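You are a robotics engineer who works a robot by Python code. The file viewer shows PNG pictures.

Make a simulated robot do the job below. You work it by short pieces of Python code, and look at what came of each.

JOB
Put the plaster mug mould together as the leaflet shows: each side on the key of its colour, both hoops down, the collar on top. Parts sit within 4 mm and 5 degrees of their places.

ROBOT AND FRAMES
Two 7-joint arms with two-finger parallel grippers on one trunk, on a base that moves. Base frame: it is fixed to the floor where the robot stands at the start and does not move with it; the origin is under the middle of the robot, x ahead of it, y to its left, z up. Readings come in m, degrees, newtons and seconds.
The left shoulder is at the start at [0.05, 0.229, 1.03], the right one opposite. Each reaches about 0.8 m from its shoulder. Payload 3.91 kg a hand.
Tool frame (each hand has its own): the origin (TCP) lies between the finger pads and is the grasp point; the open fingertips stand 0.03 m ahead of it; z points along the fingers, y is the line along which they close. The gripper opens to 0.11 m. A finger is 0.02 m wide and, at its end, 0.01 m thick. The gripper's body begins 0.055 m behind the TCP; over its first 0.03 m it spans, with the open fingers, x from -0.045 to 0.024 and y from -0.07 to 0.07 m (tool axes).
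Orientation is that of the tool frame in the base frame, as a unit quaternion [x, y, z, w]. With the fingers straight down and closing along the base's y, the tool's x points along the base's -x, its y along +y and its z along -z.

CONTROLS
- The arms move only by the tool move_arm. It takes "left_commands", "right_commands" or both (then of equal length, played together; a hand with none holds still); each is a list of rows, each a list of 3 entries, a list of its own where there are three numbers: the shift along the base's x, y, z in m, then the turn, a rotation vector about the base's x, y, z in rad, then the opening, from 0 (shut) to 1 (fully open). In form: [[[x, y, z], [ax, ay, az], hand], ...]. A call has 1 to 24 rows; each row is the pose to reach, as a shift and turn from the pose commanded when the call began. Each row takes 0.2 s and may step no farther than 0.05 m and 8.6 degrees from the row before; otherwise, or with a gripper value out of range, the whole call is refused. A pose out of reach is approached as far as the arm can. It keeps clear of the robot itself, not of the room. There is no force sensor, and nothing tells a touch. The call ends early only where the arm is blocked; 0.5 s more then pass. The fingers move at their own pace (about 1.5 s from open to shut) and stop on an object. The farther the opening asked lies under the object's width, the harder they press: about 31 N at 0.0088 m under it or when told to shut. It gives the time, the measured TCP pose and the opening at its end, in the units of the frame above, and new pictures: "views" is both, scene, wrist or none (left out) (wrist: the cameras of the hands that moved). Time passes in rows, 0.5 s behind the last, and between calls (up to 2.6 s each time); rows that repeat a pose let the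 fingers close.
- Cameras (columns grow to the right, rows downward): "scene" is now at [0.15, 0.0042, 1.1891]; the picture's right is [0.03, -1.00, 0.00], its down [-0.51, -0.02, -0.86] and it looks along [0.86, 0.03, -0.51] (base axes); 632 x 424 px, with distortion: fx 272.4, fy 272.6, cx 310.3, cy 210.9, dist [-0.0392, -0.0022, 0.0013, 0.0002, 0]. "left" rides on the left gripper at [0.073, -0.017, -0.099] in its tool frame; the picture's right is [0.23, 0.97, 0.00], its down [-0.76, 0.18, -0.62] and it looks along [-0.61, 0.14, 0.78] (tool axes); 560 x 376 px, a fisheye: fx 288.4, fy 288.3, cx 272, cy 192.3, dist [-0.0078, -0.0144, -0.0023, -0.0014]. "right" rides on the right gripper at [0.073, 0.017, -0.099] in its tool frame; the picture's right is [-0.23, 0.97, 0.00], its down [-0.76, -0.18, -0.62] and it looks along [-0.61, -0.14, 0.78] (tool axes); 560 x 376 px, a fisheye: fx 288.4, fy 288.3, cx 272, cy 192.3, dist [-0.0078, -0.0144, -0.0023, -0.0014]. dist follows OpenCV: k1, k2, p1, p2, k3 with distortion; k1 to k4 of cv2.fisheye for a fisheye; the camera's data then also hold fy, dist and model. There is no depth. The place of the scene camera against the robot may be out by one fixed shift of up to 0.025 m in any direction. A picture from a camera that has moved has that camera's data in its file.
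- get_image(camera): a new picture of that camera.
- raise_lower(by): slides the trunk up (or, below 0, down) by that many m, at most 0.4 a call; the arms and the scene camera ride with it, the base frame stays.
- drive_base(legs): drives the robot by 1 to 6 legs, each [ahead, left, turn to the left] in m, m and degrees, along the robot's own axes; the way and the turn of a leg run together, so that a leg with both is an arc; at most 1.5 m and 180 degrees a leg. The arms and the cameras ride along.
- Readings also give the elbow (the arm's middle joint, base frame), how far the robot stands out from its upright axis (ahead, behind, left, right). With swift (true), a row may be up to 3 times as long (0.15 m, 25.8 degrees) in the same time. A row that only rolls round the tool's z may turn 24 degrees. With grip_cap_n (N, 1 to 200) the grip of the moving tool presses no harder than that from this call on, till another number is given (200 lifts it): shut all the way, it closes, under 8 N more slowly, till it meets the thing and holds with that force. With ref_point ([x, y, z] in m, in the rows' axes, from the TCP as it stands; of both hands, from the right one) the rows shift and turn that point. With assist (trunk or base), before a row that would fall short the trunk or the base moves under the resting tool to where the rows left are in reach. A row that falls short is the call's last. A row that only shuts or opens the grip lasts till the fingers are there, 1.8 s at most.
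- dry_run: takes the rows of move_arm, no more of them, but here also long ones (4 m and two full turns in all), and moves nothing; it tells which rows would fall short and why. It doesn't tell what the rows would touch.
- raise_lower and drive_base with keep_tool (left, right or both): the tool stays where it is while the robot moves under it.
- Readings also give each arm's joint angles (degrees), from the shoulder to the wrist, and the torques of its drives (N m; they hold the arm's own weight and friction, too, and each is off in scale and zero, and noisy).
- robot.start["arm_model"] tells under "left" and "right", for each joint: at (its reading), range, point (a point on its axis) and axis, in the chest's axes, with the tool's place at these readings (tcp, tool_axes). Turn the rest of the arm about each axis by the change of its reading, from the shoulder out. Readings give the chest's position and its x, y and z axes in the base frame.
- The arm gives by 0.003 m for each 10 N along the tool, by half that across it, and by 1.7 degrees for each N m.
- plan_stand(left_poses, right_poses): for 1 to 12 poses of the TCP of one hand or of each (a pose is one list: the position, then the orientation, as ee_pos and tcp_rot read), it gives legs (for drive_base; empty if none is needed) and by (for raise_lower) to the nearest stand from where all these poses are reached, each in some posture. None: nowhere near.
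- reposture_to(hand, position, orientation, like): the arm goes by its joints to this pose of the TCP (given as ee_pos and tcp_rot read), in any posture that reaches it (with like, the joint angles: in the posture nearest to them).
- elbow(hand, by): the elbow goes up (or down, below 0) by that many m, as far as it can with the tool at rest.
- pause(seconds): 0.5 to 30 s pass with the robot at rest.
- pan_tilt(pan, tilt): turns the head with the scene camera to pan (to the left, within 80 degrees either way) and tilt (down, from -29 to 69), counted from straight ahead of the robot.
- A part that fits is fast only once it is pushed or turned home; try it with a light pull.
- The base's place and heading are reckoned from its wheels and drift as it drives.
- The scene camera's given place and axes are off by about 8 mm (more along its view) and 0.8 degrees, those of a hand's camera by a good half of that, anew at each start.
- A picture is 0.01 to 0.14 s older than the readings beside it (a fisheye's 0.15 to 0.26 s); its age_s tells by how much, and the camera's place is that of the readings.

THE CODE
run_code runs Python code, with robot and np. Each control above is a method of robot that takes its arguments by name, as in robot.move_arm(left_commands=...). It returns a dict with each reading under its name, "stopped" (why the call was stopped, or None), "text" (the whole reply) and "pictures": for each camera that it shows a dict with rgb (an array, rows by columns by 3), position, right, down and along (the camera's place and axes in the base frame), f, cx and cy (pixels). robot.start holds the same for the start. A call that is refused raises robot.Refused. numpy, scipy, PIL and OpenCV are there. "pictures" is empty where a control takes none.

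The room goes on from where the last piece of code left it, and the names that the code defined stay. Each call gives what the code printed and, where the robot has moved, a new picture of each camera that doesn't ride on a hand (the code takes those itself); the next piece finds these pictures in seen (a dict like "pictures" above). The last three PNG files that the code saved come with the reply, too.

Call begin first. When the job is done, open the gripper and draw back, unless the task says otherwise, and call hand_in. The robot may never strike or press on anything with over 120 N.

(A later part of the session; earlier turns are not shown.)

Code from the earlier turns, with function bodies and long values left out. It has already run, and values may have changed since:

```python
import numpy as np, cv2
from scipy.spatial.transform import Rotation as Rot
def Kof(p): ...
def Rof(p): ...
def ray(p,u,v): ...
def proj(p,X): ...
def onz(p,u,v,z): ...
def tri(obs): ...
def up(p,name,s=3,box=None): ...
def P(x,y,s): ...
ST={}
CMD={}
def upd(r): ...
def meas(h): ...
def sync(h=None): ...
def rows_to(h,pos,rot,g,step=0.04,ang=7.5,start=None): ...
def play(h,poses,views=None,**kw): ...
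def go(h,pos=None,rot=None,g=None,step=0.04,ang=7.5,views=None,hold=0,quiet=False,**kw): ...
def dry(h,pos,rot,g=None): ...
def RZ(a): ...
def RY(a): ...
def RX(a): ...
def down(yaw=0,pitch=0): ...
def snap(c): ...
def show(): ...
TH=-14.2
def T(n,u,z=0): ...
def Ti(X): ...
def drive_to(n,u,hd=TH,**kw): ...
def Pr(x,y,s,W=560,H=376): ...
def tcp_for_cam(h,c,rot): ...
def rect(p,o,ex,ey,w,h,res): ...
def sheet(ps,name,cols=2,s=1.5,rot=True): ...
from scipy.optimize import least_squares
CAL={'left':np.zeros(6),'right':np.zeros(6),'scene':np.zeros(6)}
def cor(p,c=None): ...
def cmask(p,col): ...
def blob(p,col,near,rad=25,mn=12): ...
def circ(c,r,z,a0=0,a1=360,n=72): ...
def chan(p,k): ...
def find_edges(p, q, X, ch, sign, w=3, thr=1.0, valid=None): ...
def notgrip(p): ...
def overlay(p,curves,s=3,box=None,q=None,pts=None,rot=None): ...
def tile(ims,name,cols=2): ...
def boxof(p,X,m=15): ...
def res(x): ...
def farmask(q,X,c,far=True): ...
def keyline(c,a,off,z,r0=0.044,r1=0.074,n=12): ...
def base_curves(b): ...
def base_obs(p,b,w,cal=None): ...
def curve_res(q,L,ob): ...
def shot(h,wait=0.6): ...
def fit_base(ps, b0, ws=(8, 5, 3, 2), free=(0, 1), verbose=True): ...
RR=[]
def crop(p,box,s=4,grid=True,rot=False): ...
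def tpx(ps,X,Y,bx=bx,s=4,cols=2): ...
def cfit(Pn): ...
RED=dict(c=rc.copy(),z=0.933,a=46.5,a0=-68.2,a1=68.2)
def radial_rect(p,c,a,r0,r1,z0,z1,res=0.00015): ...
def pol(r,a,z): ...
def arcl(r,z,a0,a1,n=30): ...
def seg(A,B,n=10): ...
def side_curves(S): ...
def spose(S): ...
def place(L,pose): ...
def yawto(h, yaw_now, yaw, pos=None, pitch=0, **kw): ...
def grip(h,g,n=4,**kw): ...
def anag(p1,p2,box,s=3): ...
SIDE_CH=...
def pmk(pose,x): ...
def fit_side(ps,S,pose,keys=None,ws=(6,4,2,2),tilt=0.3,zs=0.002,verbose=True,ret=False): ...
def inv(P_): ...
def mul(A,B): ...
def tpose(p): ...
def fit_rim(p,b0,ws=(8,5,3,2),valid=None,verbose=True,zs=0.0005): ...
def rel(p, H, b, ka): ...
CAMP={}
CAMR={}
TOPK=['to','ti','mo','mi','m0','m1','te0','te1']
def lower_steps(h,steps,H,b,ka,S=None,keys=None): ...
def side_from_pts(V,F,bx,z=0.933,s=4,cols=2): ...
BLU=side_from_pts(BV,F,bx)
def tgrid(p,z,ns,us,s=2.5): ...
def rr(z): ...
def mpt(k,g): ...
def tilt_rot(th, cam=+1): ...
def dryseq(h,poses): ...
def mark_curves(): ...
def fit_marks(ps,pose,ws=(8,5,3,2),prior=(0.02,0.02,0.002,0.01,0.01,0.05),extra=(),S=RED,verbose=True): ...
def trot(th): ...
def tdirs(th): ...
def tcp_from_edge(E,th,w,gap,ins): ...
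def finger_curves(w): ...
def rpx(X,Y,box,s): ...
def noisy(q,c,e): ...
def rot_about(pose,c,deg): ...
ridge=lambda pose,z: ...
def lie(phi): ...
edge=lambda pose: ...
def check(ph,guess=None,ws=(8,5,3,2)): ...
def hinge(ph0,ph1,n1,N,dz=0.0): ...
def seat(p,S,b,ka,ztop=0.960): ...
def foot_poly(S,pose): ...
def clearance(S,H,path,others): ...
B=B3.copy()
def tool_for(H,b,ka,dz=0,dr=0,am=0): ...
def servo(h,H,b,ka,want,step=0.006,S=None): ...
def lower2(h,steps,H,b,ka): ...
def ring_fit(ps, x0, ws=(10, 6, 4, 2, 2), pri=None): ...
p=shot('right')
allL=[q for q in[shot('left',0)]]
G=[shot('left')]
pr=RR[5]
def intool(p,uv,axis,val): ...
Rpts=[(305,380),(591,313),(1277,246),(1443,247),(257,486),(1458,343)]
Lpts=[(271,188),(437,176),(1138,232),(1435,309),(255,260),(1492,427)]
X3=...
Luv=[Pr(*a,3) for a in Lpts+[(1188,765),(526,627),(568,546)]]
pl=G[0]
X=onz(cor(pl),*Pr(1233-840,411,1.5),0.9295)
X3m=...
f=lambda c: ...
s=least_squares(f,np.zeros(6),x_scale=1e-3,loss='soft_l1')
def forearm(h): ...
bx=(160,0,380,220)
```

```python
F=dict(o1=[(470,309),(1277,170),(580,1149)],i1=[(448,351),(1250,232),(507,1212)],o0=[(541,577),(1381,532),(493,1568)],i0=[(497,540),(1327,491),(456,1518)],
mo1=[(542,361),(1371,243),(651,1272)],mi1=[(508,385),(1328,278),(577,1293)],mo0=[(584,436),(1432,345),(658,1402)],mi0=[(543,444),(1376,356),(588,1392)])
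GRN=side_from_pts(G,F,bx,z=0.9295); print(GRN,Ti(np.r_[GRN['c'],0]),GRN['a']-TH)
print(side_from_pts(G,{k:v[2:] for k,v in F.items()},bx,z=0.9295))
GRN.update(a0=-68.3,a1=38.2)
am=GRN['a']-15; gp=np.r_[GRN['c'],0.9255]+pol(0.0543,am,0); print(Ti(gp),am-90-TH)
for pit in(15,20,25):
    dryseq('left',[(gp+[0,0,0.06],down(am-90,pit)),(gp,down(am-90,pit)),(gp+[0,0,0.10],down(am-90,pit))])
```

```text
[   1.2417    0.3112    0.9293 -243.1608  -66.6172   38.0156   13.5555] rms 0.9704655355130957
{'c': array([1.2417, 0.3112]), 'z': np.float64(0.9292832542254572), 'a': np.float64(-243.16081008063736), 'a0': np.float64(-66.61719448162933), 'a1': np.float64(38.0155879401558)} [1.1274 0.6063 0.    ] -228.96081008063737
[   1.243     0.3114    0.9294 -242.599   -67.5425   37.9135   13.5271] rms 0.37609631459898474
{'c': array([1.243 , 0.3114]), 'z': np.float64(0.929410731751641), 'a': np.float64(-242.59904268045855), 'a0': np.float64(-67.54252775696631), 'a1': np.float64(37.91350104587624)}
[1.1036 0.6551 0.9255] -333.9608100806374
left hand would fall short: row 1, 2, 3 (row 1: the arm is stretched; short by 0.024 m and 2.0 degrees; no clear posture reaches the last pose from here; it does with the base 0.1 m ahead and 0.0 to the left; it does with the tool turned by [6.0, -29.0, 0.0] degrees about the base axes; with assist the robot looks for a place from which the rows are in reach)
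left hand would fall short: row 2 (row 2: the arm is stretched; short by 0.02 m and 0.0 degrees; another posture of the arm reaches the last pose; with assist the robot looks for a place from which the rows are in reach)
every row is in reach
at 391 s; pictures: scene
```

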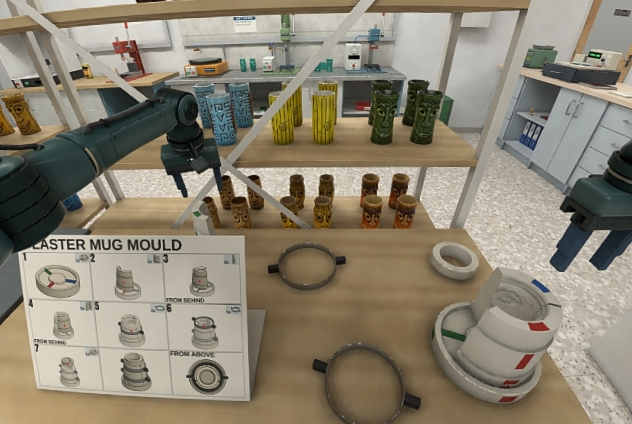

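```python
go('left',T(1.03,0.62,1.12),step=0.03,quiet=True); go('left',T(0.93,0.66,1.16),down(TH+20,10),step=0.03)
go('right',T(0.76,0.03,1.12),quiet=True)
r=upd(robot.drive_base(legs=[[0,0,-14]])); sync(); print(r['stopped']); show()
for pit in(8,12,16):
    dryseq('left',[(gp+[0,0,0.06],down(am-90,pit)),(gp,down(am-90,pit)),(gp+[0,0,0.10],down(am-90,pit))])
```

```text
left at [1.0623 0.4119 1.1602] err mm [-1.1871  0.2019  0.2   ] rot err [ 0.07  0.01 -0.04] w 0.0702 t 393.7
stopped in leg 1: the robot was blocked; the commanded pose is now the measured one
time_s 397.0
left_ee_pos [1.0789, 0.3266, 1.1596]
left_tcp_rot [0.018, 0.996, 0.0, 0.088]
left_grip_width 0.0702
left_joint angles [105.8, 47.5, -85.0, 80.0, 89.6, -102.2, 51.7]
left_elbow [0.8689, 0.5535, 1.2513]
right_ee_pos [0.6871, -0.1934, 1.1207]
right_tcp_rot [0.188, 0.982, 0.0, 0.0]
right_grip_width 0.0522
right_joint angles [84.2, 68.8, -58.8, 116.9, -79.6, 113.8, -130.2]
right_elbow [0.4344, -0.3047, 1.1867]
robot x, y, heading [0.4625, 0.2386, -21.5]
stands out [0.58, 0.295, 0.507, 0.581]
chest position [0.4606, 0.2373, 1.1872]
trunk travel left (down, up) [-0.408, 0.095]
head pan, tilt [0.0, 35.0]
left hand would fall short: row 1, 2, 3 (row 1: the arm is stretched; short by 0.009 m and 1.0 degrees; no clear posture reaches the last pose from here; it does with the base 0.1 m ahead and 0.0 to the left; it does with the tool turned by [6.0, -29.0, 0.0] degrees about the base axes; with assist the robot looks for a place from which the rows are in reach)
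every row is in reach
every row is in reach
at 397 s; pictures: scene
```

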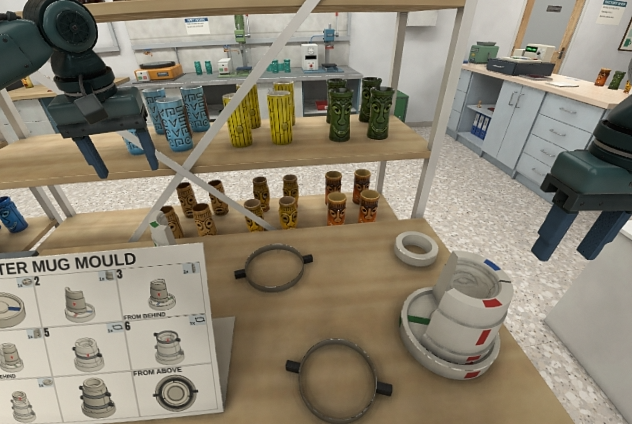

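```python
yg=am-90+360
go('left',T(1.05,0.64,1.12),down(yg,15),g=0.062/0.11,step=0.03)
go('left',gp+[0,0,0.075]-T(0.015,0.007),down(yg,15),step=0.02); forearm('left')
p=shot('left'); GRN['a']%=360
ps_=fit_side([p],GRN,spose(GRN),keys=TOPK,tilt=0.01,zs=0.0003,ws=(8,6,4,2,2))
overlay(p,place(side_curves(GRN),ps_),4,(140,0,440,260)).save('r.png')
```

```text
left at [1.1749 0.3646 1.1199] err mm [-0.0143  1.7277 -0.1   ] rot err [-0.18  0.19 -0.05] w 0.0619 t 398.3
left at [1.2151 0.362  1.0019] err mm [0.8176 0.7207 1.4   ] rot err [-0.06  0.09 -0.03] w 0.0619 t 400.1
elbow [0.7504 0.6906 1.1853] wrist [1.0452 0.6277 1.1855] forearm over leaflet edge [0.865  0.6661 1.1854] j [89.9, 35.1, -89.7, 43.4, 79.8, -79.0, 42.7] chest 1.1855
side d mm [ 1.3875 -0.5312 -0.4463] deg [-0.    0.    0.62] n 74 med 0.18
at 401 s; pictures: scene, r.png
```

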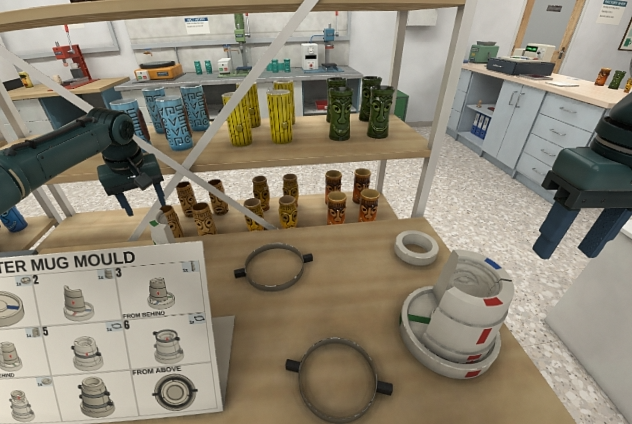

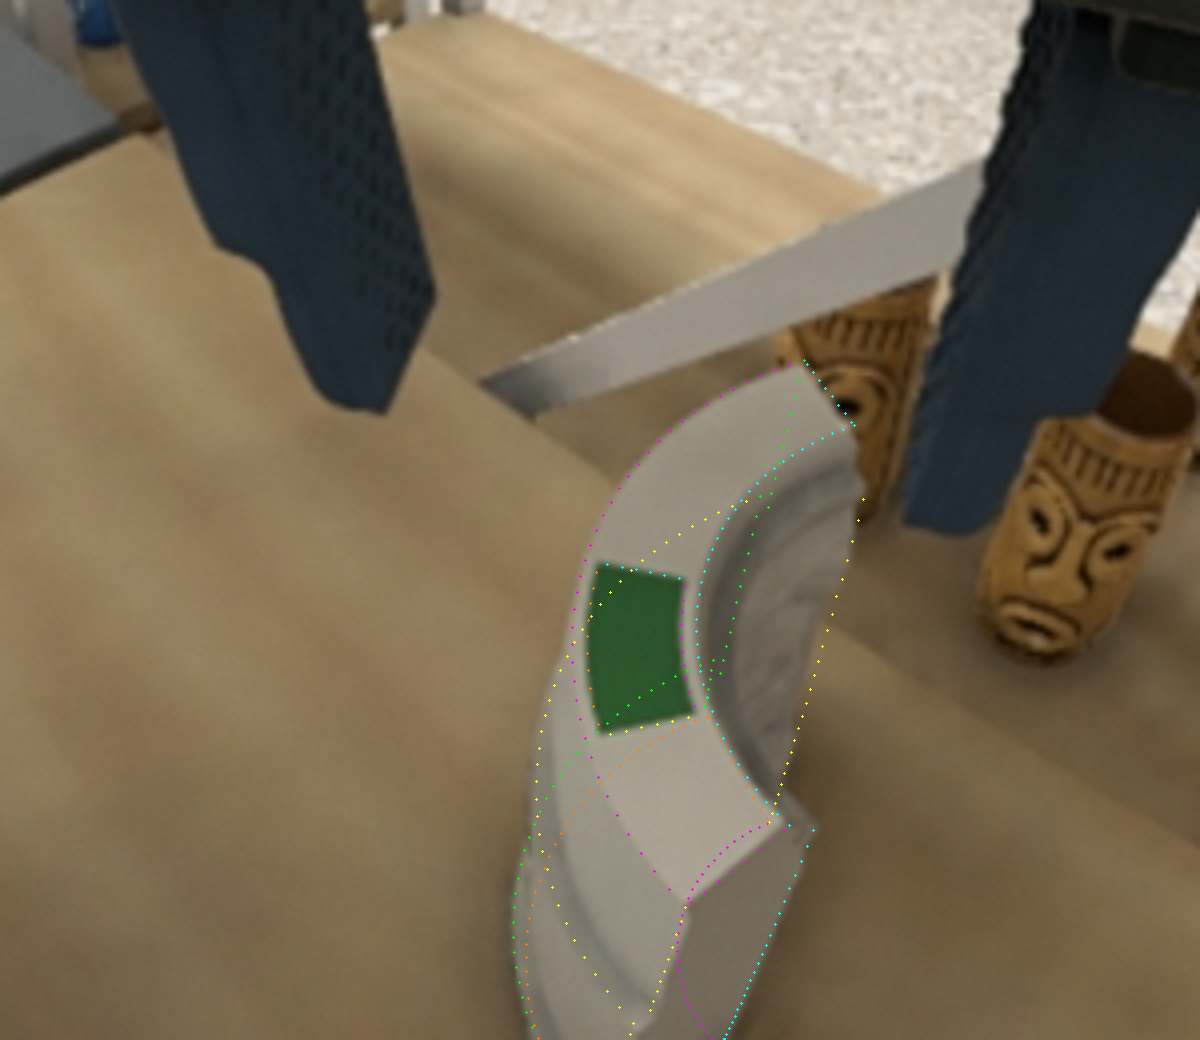

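```python
def setpose(S,P_): e=P_[1].apply([1,0,0]); S.update(c=P_[0][:2].copy(),a=np.degrees(np.arctan2(e[1],e[0])))
setpose(GRN,ps_); am=GRN['a']-15; yg=am-90
gp=np.r_[GRN['c'],0.9255]+pol(0.0537,am,0)-pol(0.004,yg,0); gr=down(yg,14)
go('left',gp+[0,0,0.04]-pol(0.005,yg,0),gr,step=0.015); forearm('left')
go('left',gp,gr,step=0.012); forearm('left')
Pa=shot('left'); ps_=fit_side([Pa],GRN,spose(GRN),keys=TOPK,tilt=0.01,zs=0.0003); H=mul(inv(tpose(Pa)),ps_); print(H[0], mul(inv(tpose(Pa)),mul(ps_,(pol(0.0537,-15,0),RZ(0))))[0])
Se=shot('scene',0)
tile([overlay(Pa,place(side_curves(GRN),ps_),3,(140,0,440,280)),crop(Se,(0,100,220,310),4,False)],'r.png')
```

```text
left at [1.2235 0.3623 0.9655] err mm [0.8061 1.0973 0.    ] rot err [-0.02  0.13 -0.2 ] w 0.0619 t 401.6
elbow [0.7577 0.672  1.1676] wrist [1.0565 0.631  1.15  ] forearm over leaflet edge [0.865  0.6573 1.1613] j [86.1, 31.2, -88.7, 35.2, 80.0, -76.0, 39.2] chest 1.1854
left at [1.2287 0.363  0.9273] err mm [1.1239 0.7185 1.8   ] rot err [-0.02  0.13 -0.2 ] w 0.0619 t 402.9
elbow [0.765  0.6505 1.1429] wrist [1.0614 0.633  1.1118] forearm over leaflet edge [0.865  0.6446 1.1324] j [82.1, 27.6, -87.5, 27.6, 79.7, -71.7, 35.6] chest 1.1855
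side d mm [ 0.6211 -0.2552 -1.4183] deg [-0.    0.   -0.16] n 75 med 0.32
[-0.0041 -0.054  -0.0016] [-0.004  -0.0003 -0.0017]
at 403 s; pictures: scene, r.png
```

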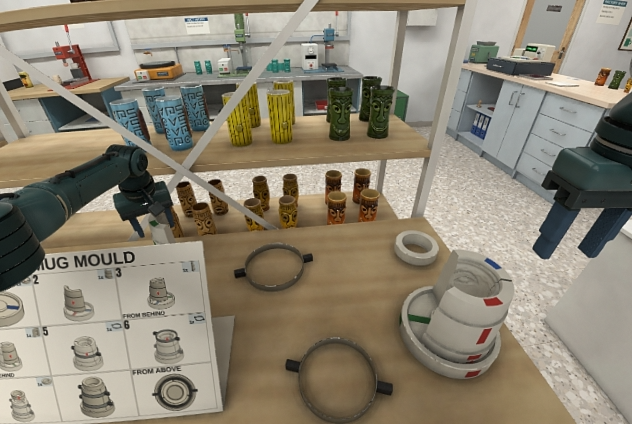

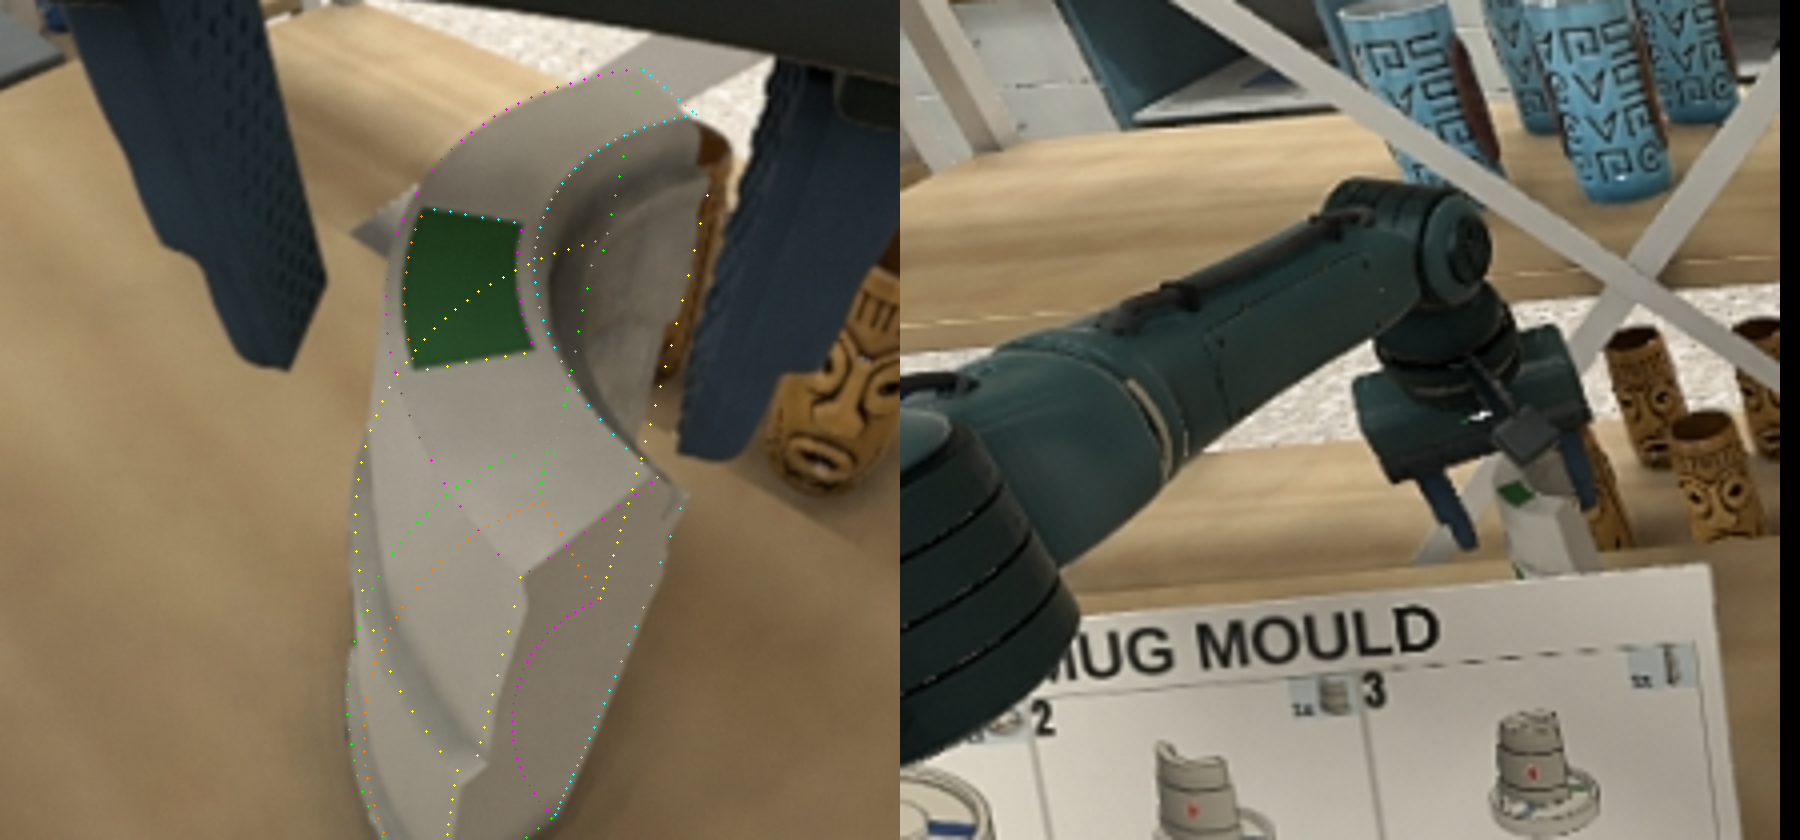

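```python
grip('left',0.038/0.11,3); grip('left',0.032/0.11,2); grip('left',0.026/0.11,2); grip('left',0.0,4)
Pb=shot('left')
go('left',gp+[0,0,0.02],step=0.007)
Pc=shot('left'); HG=H
tile([anag(Pa,Pb,(140,0,440,280)),anag(Pb,Pc,(140,0,440,280))],'r.png')
```

```text
width 0.0382
width 0.0321
width 0.0302
width 0.0299
left at [1.2289 0.3631 0.9445] err mm [ 1.3239  0.8185 -1.    ] rot err [-0.28  0.22  0.  ] w 0.0298 t 409.1
at 410 s; pictures: scene, r.png
```

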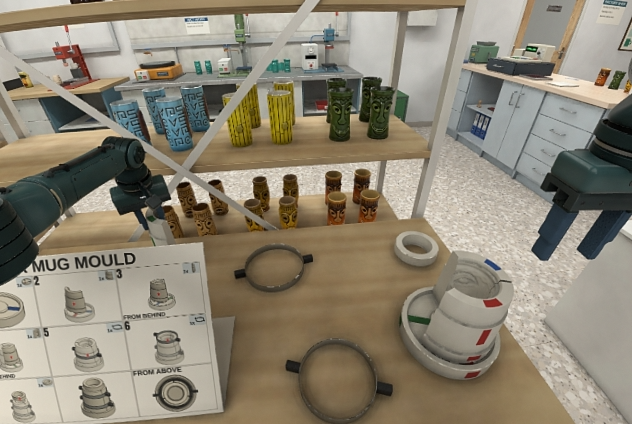

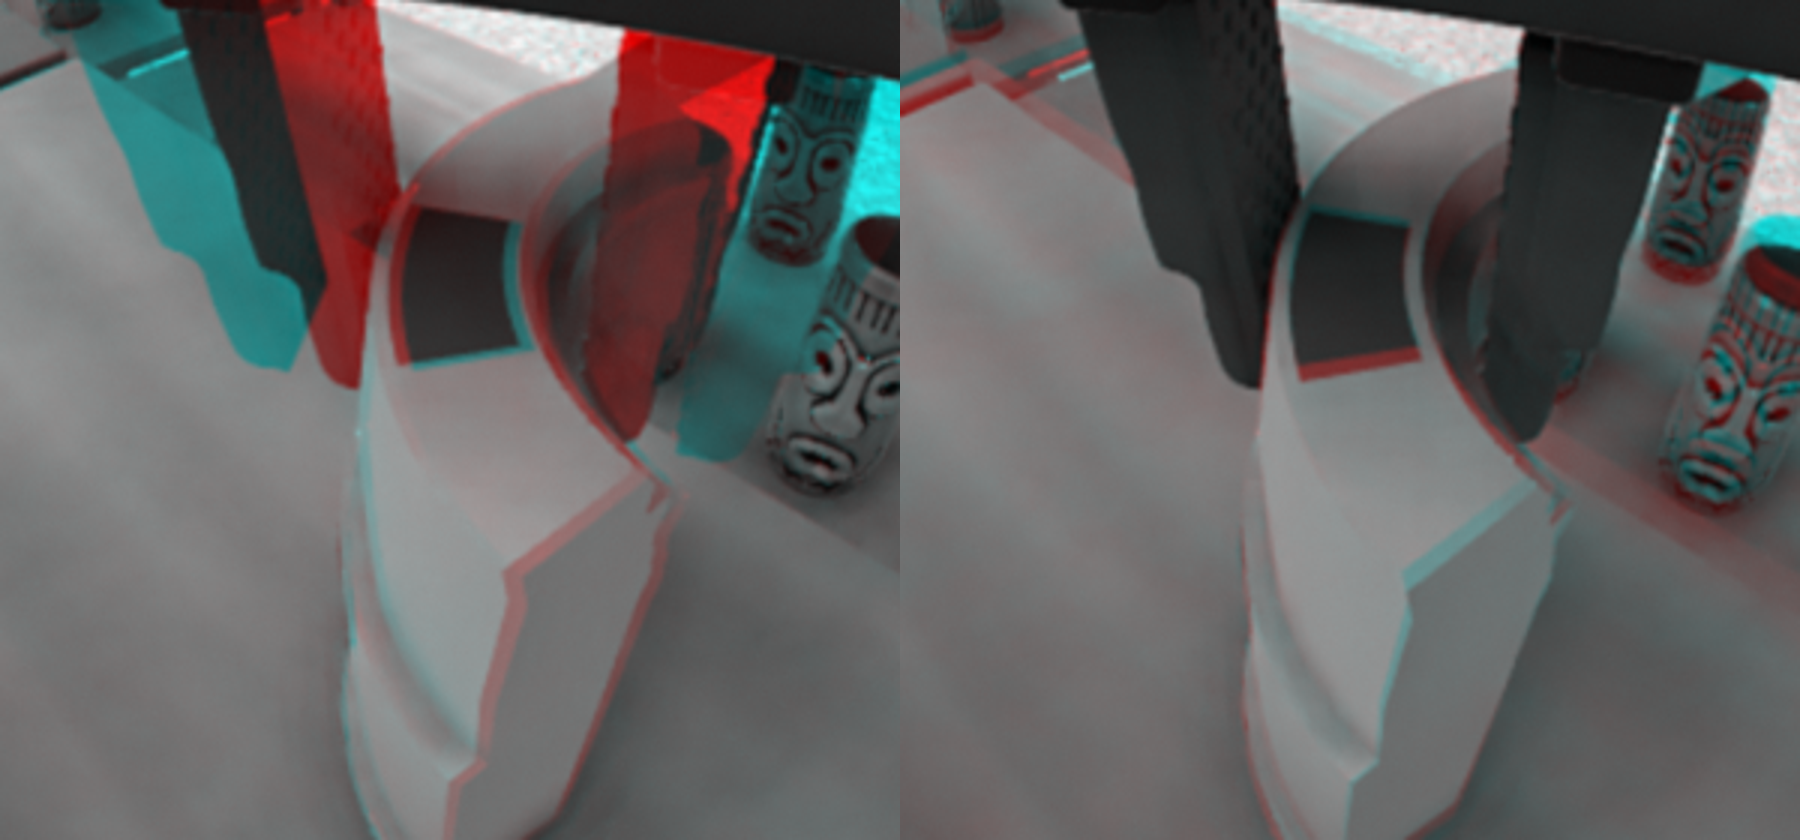

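```python
Pd=shot('left',2.0)
SIDE_CH.update(ei1=('S',3),ei0=('S',3))
GK=['to','mo','mi','m0','m1','ei1','ll']
def gfit(p,H):
    SIDE_CH['te1']=('L',2); SIDE_CH['eo1']=('L',2)
    ps_=fit_side([p],GRN,mul(tpose(p),H),keys=GK+['te1','eo1'],tilt=3,zs=0.003,ws=(6,4,3,2))
    SIDE_CH['te1']=('S',3); SIDE_CH['eo1']=('S',3)
    print('  tilt',np.degrees(ps_[1].apply([0,0,1])[:2]).round(2),'top z',ps_[0][2].round(4)); return mul(inv(tpose(p)),ps_)
Ha=gfit(Pa,HG); Hb=gfit(Pb,Ha); Hc=gfit(Pc,Hb); Hd=gfit(Pd,Hc)
tile([anag(Pc,Pd,(140,0,440,280)),overlay(Pd,place(side_curves(GRN),mul(tpose(Pd),Hd)),3,(140,0,440,280))],'r.png'); print(ST['left_grip_width'])
```

```text
side d mm [0.7424 0.6819 0.001 ] deg [-0.57  1.05  1.2 ] n 97 med 0.35
  tilt [1.05 0.58] top z 0.9279
side d mm [-0.1861  1.8976  0.192 ] deg [-0.28  0.11  0.08] n 85 med 0.37
  tilt [1.2  0.99] top z 0.9284
side d mm [-0.3221 -0.3723 -0.9995] deg [ 0.78 -1.76  0.41] n 87 med 0.38
  tilt [-0.39  0.28] top z 0.9467
side d mm [ 0.0857 -0.434   0.1236] deg [ 0.19  0.06 -0.23] n 85 med 0.22
  tilt [-0.51  0.11] top z 0.948
0.0298
at 412 s; pictures: scene, r.png
```

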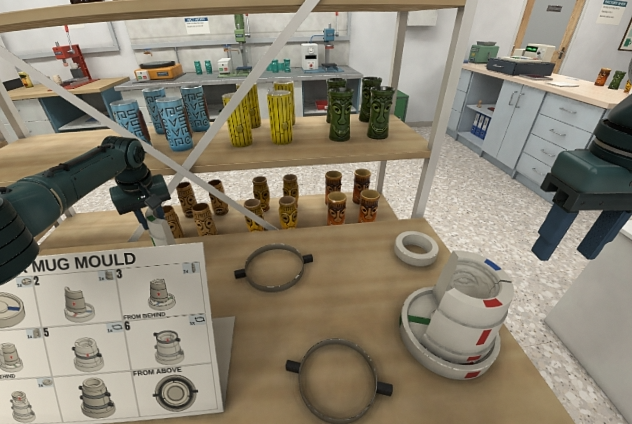

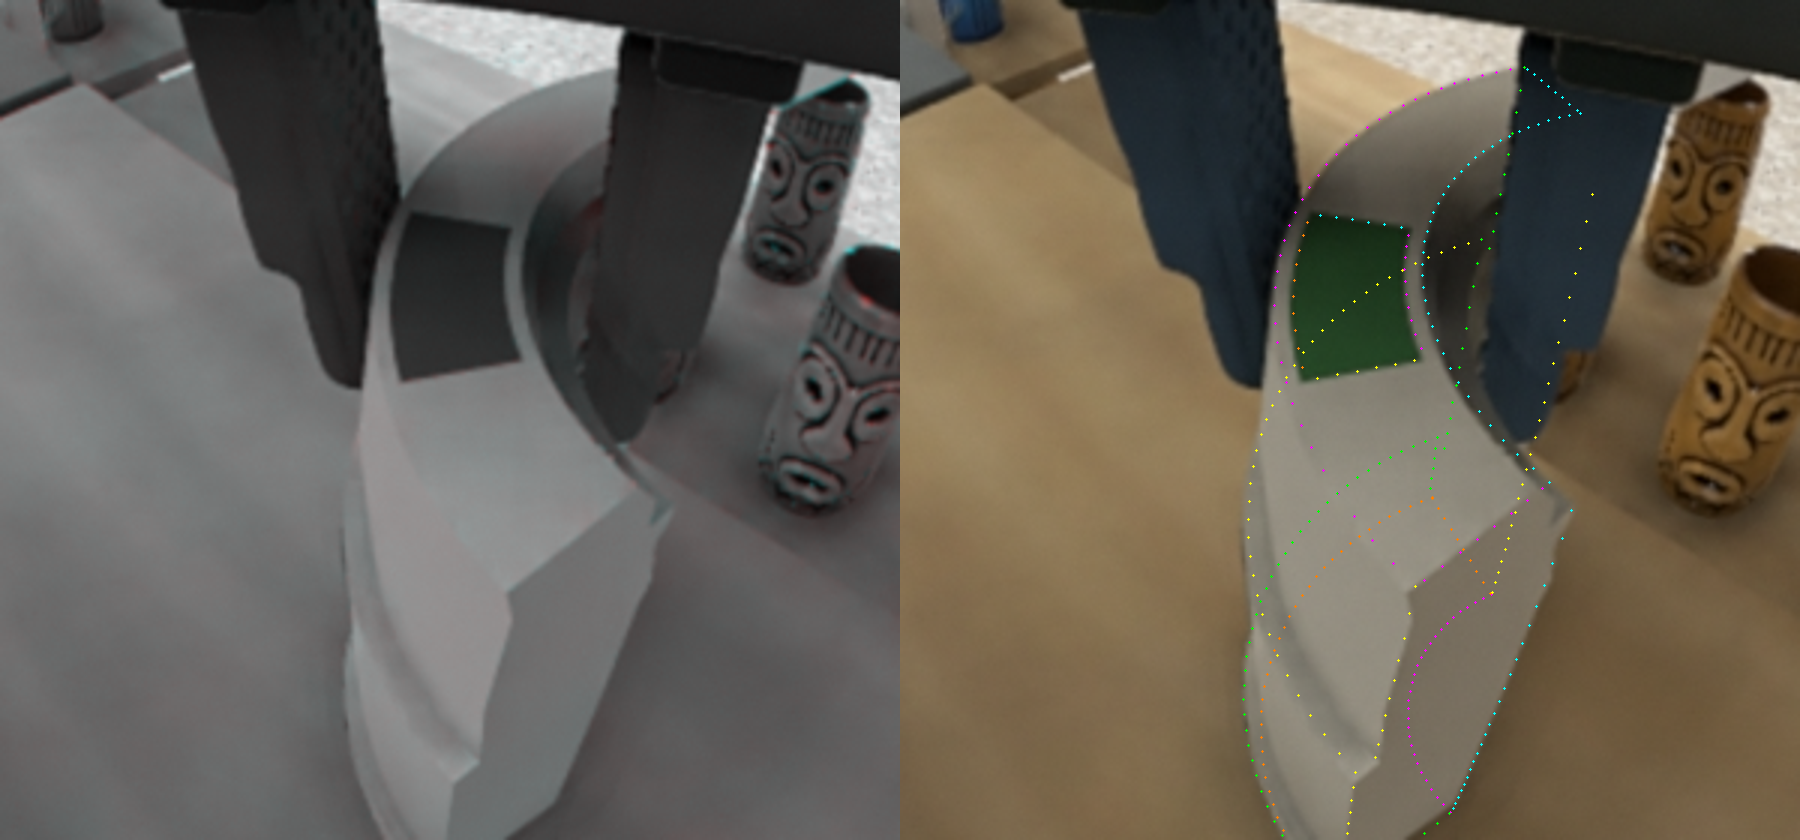

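```python
HG=Hd
yg2=B[9]-15-90
way=[(gp+[0,0,0.13]-T(0.012,0),gr),(T(1.04,0.50,1.06),down(TH+10,14)),(T(0.99,0.33,1.06),down(TH-15,14)),(T(0.94,0.19,1.04),down(yg2,14))]
dryseq('left',way)
path=[]; st=CMD['left']
for w_ in way: path+=rows_to('left',w_[0],w_[1],0.0,step=0.02,ang=4,start=st); st=w_
pts=np.vstack([Ti(np.c_[foot_poly(GRN,mul((a,b),HG)),np.zeros(94)]) for a,b,_ in path]); 
print('least n of the side while u>0.42:',pts[pts[:,1]>0.42][:,0].min(),'most n',pts[:,0].max(),'least distance to mould axis',np.linalg.norm(pts[:,:2]-Ti(np.r_[B[:2],0])[:2],axis=1).min())
```

```text
every row is in reach
least n of the side while u>0.42: 0.9573315821938986 most n 1.1620925076767377 least distance to mould axis 0.20777613294509895
at 412 s; pictures: scene
```

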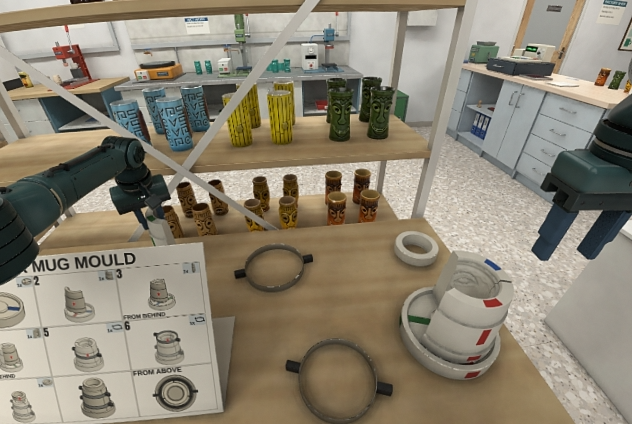

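```python
r=play('left',path); forearm('left')
p=shot('left'); HG2=gfit(p,HG); Se=shot('scene',0)
P_=mul(tpose(p),HG2); P0=(np.r_[P_[0][:2],0.929],P_[1]); L=side_curves(GRN)
tile([overlay(p,place([L['fo'],L['fi']],P0),2),overlay(Se,place([L['fo'],L['fi']],P0),3,(150,150,450,424))],'r.png')
```

```text
elbow [0.7665 0.4862 1.2023] wrist [0.9031 0.2182 1.2242] forearm over leaflet edge [0.865  0.2929 1.2181] j [93.7, -3.3, -88.2, 56.0, 84.8, -81.4, 30.8] chest 1.1852
side d mm [-0.1263  0.9115 -0.4804] deg [-1.3  -1.01  0.48] n 73 med 0.47
  tilt [-1.61  1.66] top z 1.0413
at 420 s; pictures: scene
```

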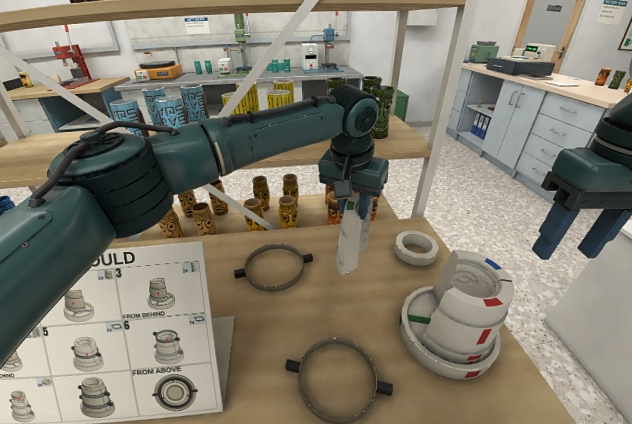

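View /workdir/runs/start0/r.png

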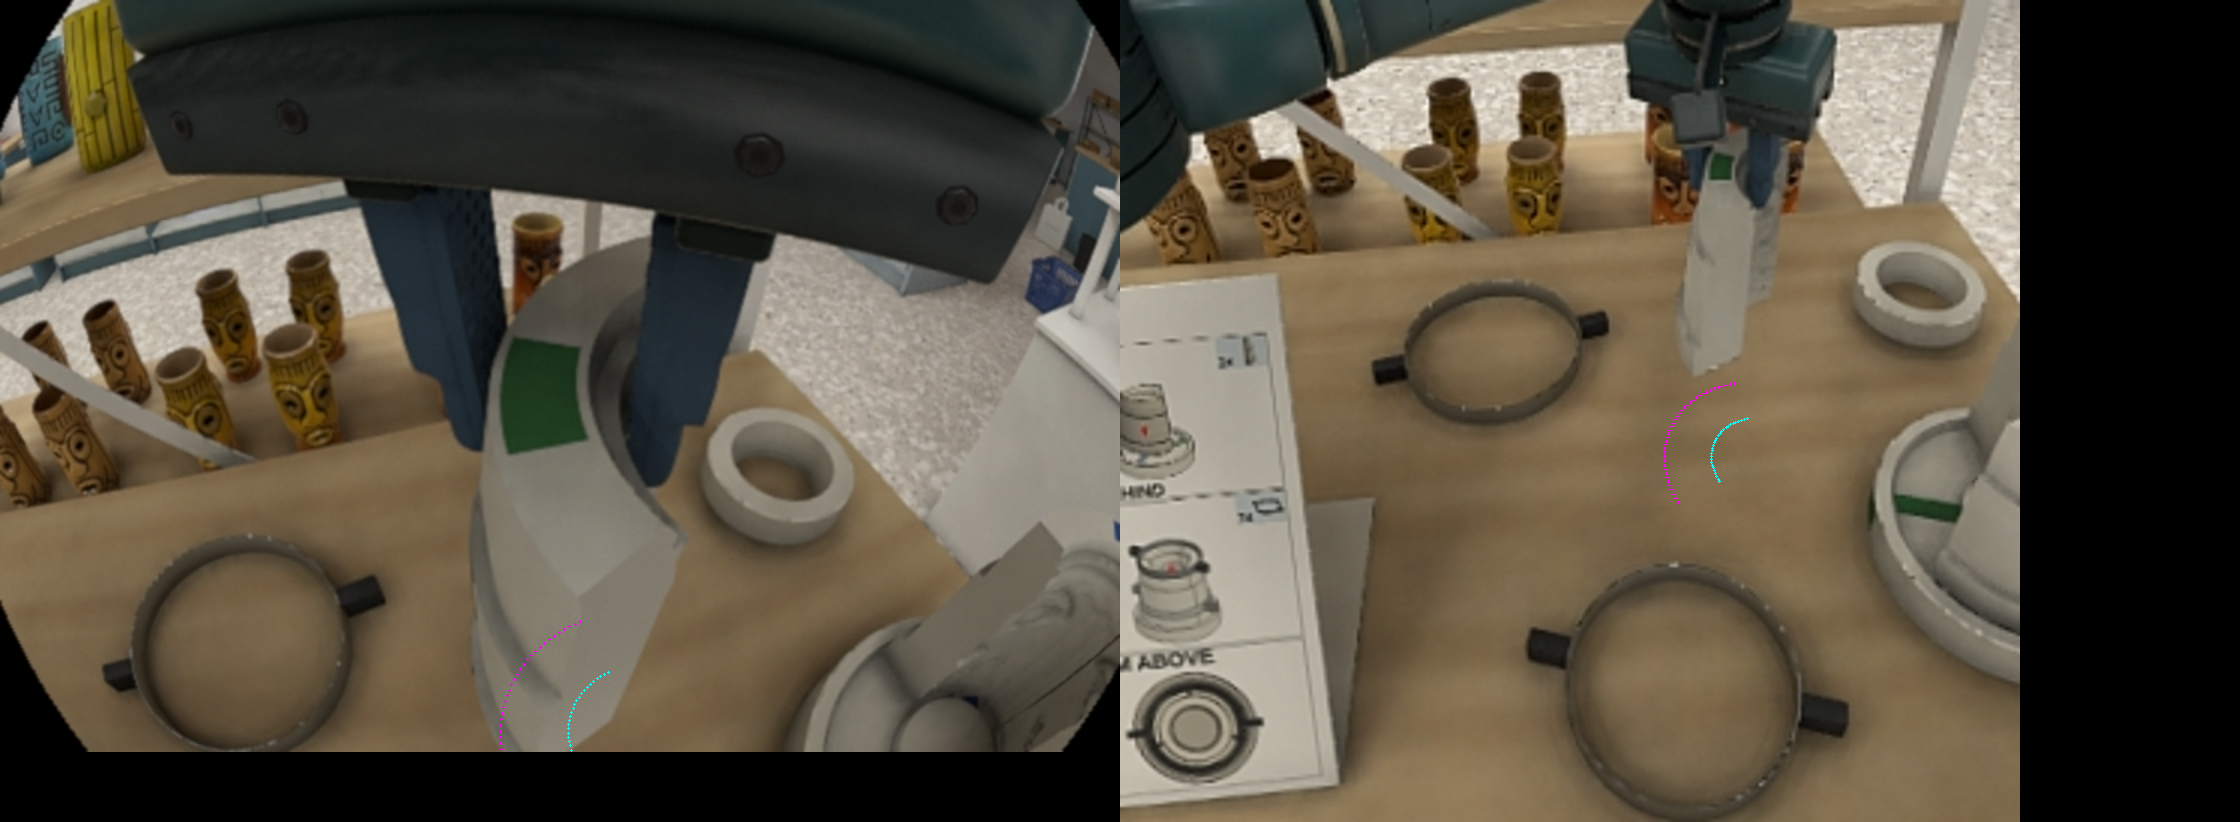

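```python
tile([overlay(p,place([L['fo'],L['fi']],P0),2),overlay(Se,place([L['fo'],L['fi']],P0),2.5,(150,150,450,424))],'r2.png')
anag(Pd,p,(140,0,440,280)).save('a.png')
```

```text
at 420 s; pictures: a.png
```

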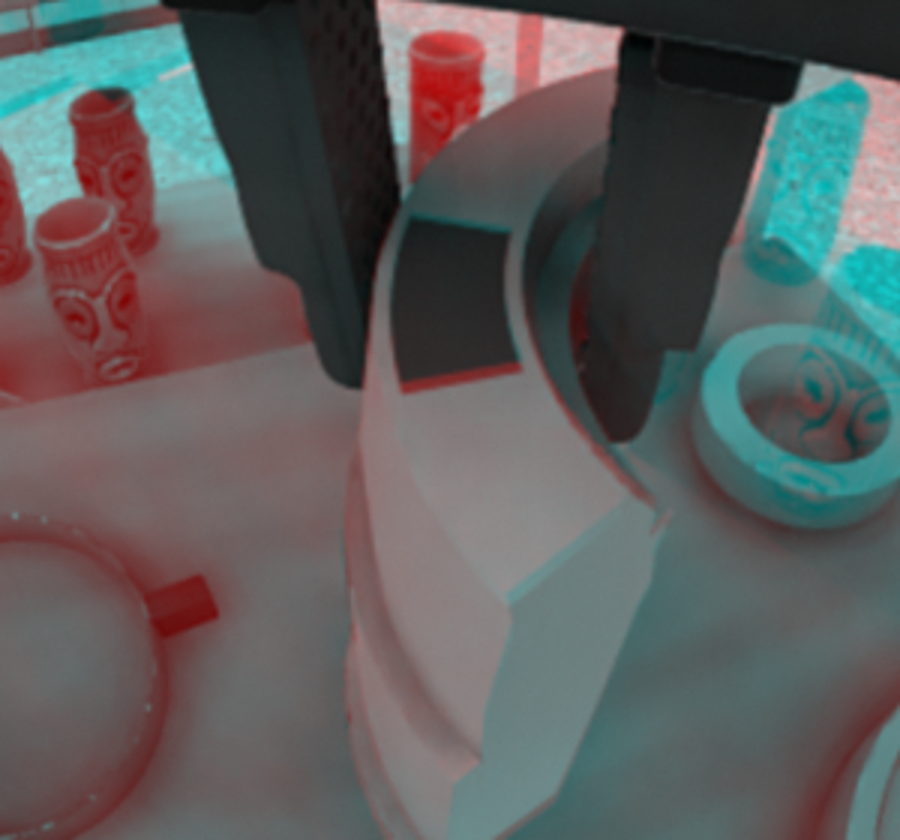

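```python
Hup=mul(mul(HG2,inv(Ha)),H)   # change since it stood upright, applied to the upright in-hand pose
zz=mul(CMD['left'],Hup)[1].apply([0,0,1]); print('lean',np.degrees(zz[:2]))
fix=Rot.from_rotvec(np.cross(zz,[0,0,1])); rq=fix*CMD['left'][1]
go('left',T(0.94,0.19,0.95),rq,step=0.02)
p=shot('left'); HG3=gfit(p,HG2); Hup=mul(mul(HG3,inv(Ha)),H); P_=mul(CMD['left'],Hup); zz=P_[1].apply([0,0,1]); print('lean',np.degrees(zz[:2]),'top',P_[0][2])
rq=Rot.from_rotvec(np.cross(zz,[0,0,1]))*CMD['left'][1]
z0=0.95-(mul((CMD['left'][0],rq),Hup)[0][2]-0.929); print(z0)
for dz in(0.008,0.004,0.001,-0.001,-0.003):
    go('left',T(0.94,0.19,z0+dz),rq,step=0.005); print(ST['left_joint torques'])
p=shot('left'); gfit(p,HG3); Se=shot('scene',0)
tile([crop(p,(140,0,440,280),3,False).rotate(180),crop(Se,(250,150,450,360),4,False)],'r.png')
```

```text
lean [-2.4767  2.3896]
left at [ 0.9581 -0.0459  0.9497] err mm [ 0.213   0.4943 -0.3   ] rot err [-0.26 -0.15 -0.26] w 0.0297 t 421.1
side d mm [-0.929   0.2787  0.0561] deg [-0.42 -0.65 -0.26] n 79 med 0.27
  tilt [ 0.4  -0.02] top z 0.9509
lean [-0.655   0.4177] top 0.9515864236788508
0.9272179394975232
left at [ 0.9588 -0.0458  0.9359] err mm [0.913  0.5943 0.6821] rot err [ 0.42  0.22 -0.08] w 0.0297 t 422.8
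[16.97, 0.39, 6.17, -0.17, -0.31, 0.44, 0.12]
left at [ 0.9585 -0.0471  0.9305] err mm [ 0.613  -0.7057 -0.7179] rot err [ 0.42  0.22 -0.08] w 0.0297 t 423.4
[18.14, -1.31, 6.69, -0.27, -0.17, 0.33, 0.03]
left at [ 0.9585 -0.0454  0.9286] err mm [0.613  0.9943 0.3821] rot err [ 0.42  0.22 -0.08] w 0.0297 t 423.8
[17.8, -0.48, 5.95, 0.26, -0.25, 0.44, 0.04]
left at [ 0.9587 -0.0456  0.9272] err mm [0.813  0.7943 0.9821] rot err [ 0.42  0.22 -0.08] w 0.0297 t 424.3
[16.89, -1.23, 5.91, -0.84, -0.1, 0.23, -0.01]
left at [ 0.9589 -0.0457  0.927 ] err mm [1.013  0.6943 2.7821] rot err [ 0.32  0.26 -0.13] w 0.0297 t 424.6
[13.91, -1.49, 5.67, -0.18, 0.0, 0.34, -0.03]
side d mm [-0.6789  0.1675 -0.4754] deg [-0.47 -0.9   0.27] n 74 med 0.17
  tilt [ 0.21 -0.44] top z 0.9287
at 425 s; pictures: scene, r.png
```

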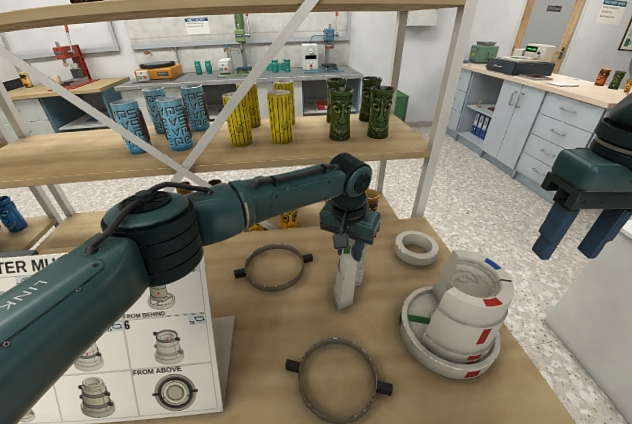

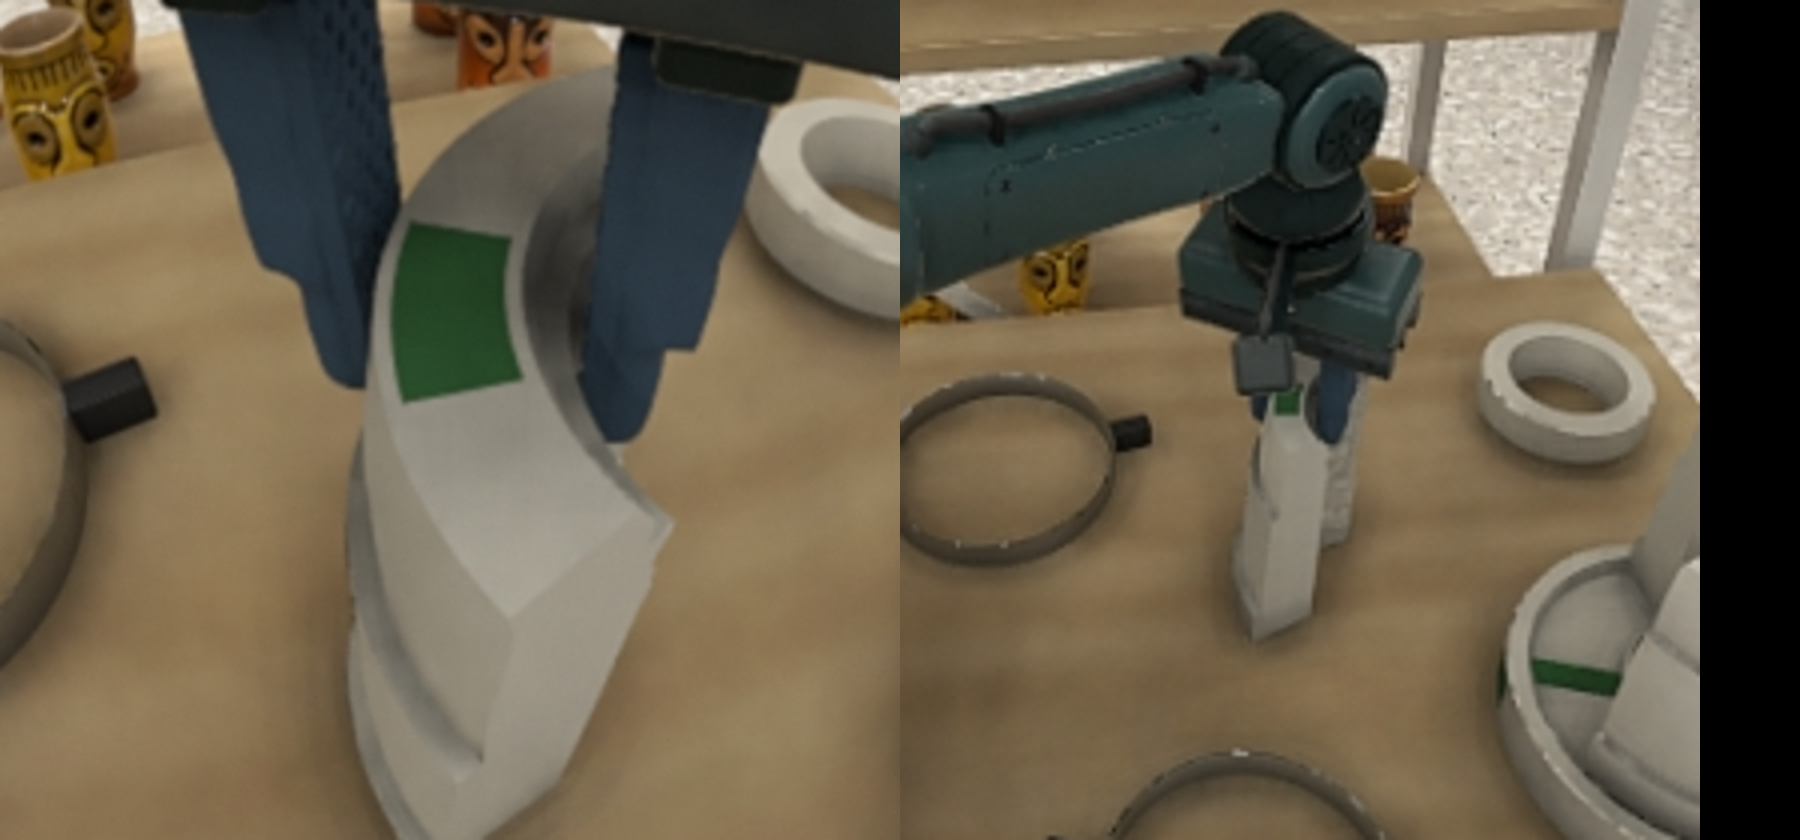

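```python
go('left',CMD['left'][0]+[0,0,0.0015],quiet=True)
grip('left',0.027/0.11,3); grip('left',0.034/0.11,3); grip('left',0.042/0.11,3); grip('left',0.060/0.11,3)
p=shot('left'); P_=mul(tpose(p),Hup); setpose(GRN,P_); ps_=fit_side([p],GRN,spose(GRN),keys=TOPK,tilt=0.01,zs=0.0003); setpose(GRN,ps_); print(GRN)
go('left',CMD['left'][0]+[0,0,0.09]-pol(0.01,yg2,0),step=0.02)
go('left',T(0.85,0.33,1.17),down(TH-20,10),step=0.04,quiet=True)
go('left',T(0.76,0.60,1.19),down(TH,15),step=0.04)
r=upd(robot.drive_base(legs=[[-0.02,0,0],[0,0,7.3]])); sync(); print(r['stopped']); show(); print(Ti(np.r_[ST['robot x, y, heading'][:2],0]))
```

```text
width 0.0298
width 0.0339
width 0.0419
width 0.0601
side d mm [ 0.6044 -0.5741 -0.2262] deg [0.   0.   1.75] n 73 med 0.23
{'c': array([ 0.9215, -0.0812]), 'z': np.float64(0.9292832542254572), 'a': np.float64(56.74797079141566), 'a0': -68.3, 'a1': 38.2}
left at [ 0.9537 -0.0393  1.017 ] err mm [ 2.1809 -0.616   1.2821] rot err [-0.24  0.14 -0.15] w 0.0601 t 431.8
left at [0.884  0.3951 1.1911] err mm [ 0.0371 -0.1336  1.1   ] rot err [ 0.04 -0.07 -0.29] w 0.0601 t 435.6
None
time_s 437.1
left_ee_pos [0.8407, 0.4561, 1.1917]
left_tcp_rot [0.064, 0.989, -0.008, 0.131]
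left_grip_width 0.0601
left_joint angles [112.8, 73.9, -72.7, 127.0, 106.1, -109.8, 62.8]
left_elbow [0.7117, 0.716, 1.2349]
right_ee_pos [0.7221, -0.1535, 1.1201]
right_tcp_rot [0.125, 0.992, 0.0, 0.0]
right_grip_width 0.0522
right_joint angles [83.9, 68.7, -58.4, 116.9, -79.7, 114.0, -130.1]
right_elbow [0.4897, -0.2968, 1.1867]
robot x, y, heading [0.4449, 0.2454, -14.5]
stands out [0.418, 0.295, 0.586, 0.581]
chest position [0.4415, 0.2448, 1.1881]
trunk travel left (down, up) [-0.409, 0.094]
head pan, tilt [0.0, 35.0]
[0.3711 0.347  0.    ]
at 437 s; pictures: scene
```

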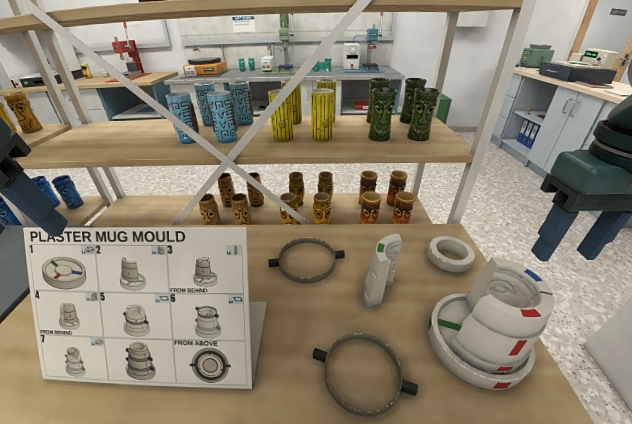

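```python
yw=TH-0.3
MV=[]
for n,u,z,y2 in[(0.80,0.06,1.06,TH-60),(0.82,0.07,1.03,TH-120),(0.85,0.06,1.03,TH-200)]:
    yawto('right',yw,y2,pos=T(n,u,z)); yw=y2; go('right',rot=down(yw),quiet=True); MV.append(shot('right'))
B4=fit_base(MV,B,ws=(10,6,4,3,2)); print(B4)
for q in MV: fit_base([q],B4)
def seated(b): return [dict(RED,c=b[:2].copy(),z=b[7]+0.15,a=b[8]),dict(BLU,c=b[:2].copy(),z=b[7]+0.15,a=b[10]),dict(GRN,c=b[:2].copy(),z=b[7]+0.15,a=b[9])]
def tops(b,n=3): return sum([place([side_curves(S)[k] for k in('to','ti','te0','te1')],spose(S)) for S in seated(b)[:n]],[])
tile([overlay(q,base_curves(B4)+tops(B4,2),2.5,(100,0,450,290)) for q in MV],'r.png')
```

```text
right at [ 0.7903 -0.1375  1.0614] err [0.0253 0.5792 1.4   ] j [83.1, 59.2, -69.6, 107.8, -88.9, 105.0, -72.2]
right at [ 0.8129 -0.1334  1.0313] err [ 0.7833 -0.1091  1.3   ] j [79.4, 56.0, -70.3, 104.3, -93.2, 101.9, -13.0]
right at [ 0.8391 -0.1504  1.031 ] err [ 0.353  -0.0554  1.    ] j [78.1, 52.7, -68.5, 96.3, -95.8, 102.5, 61.5]
base shift mm [ 8.3432 -0.7175  0.057 ] yaw 0.38 n 179 med 0.5
[  0.7773  -0.1894   0.0952   0.0856   0.8171   0.0363   0.8173   0.8104 164.7848  54.9312 -85.2383   0.0074]
base shift mm [-0.6276  1.3028  2.107 ] yaw -0.23 n 65 med 0.15
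base shift mm [1.1653 0.8762 1.2452] yaw -0.13 n 61 med 0.12
base shift mm [ 0.0279 -0.3445  0.1472] yaw -0.18 n 62 med 0.2
at 446 s; pictures: scene, r.png
```

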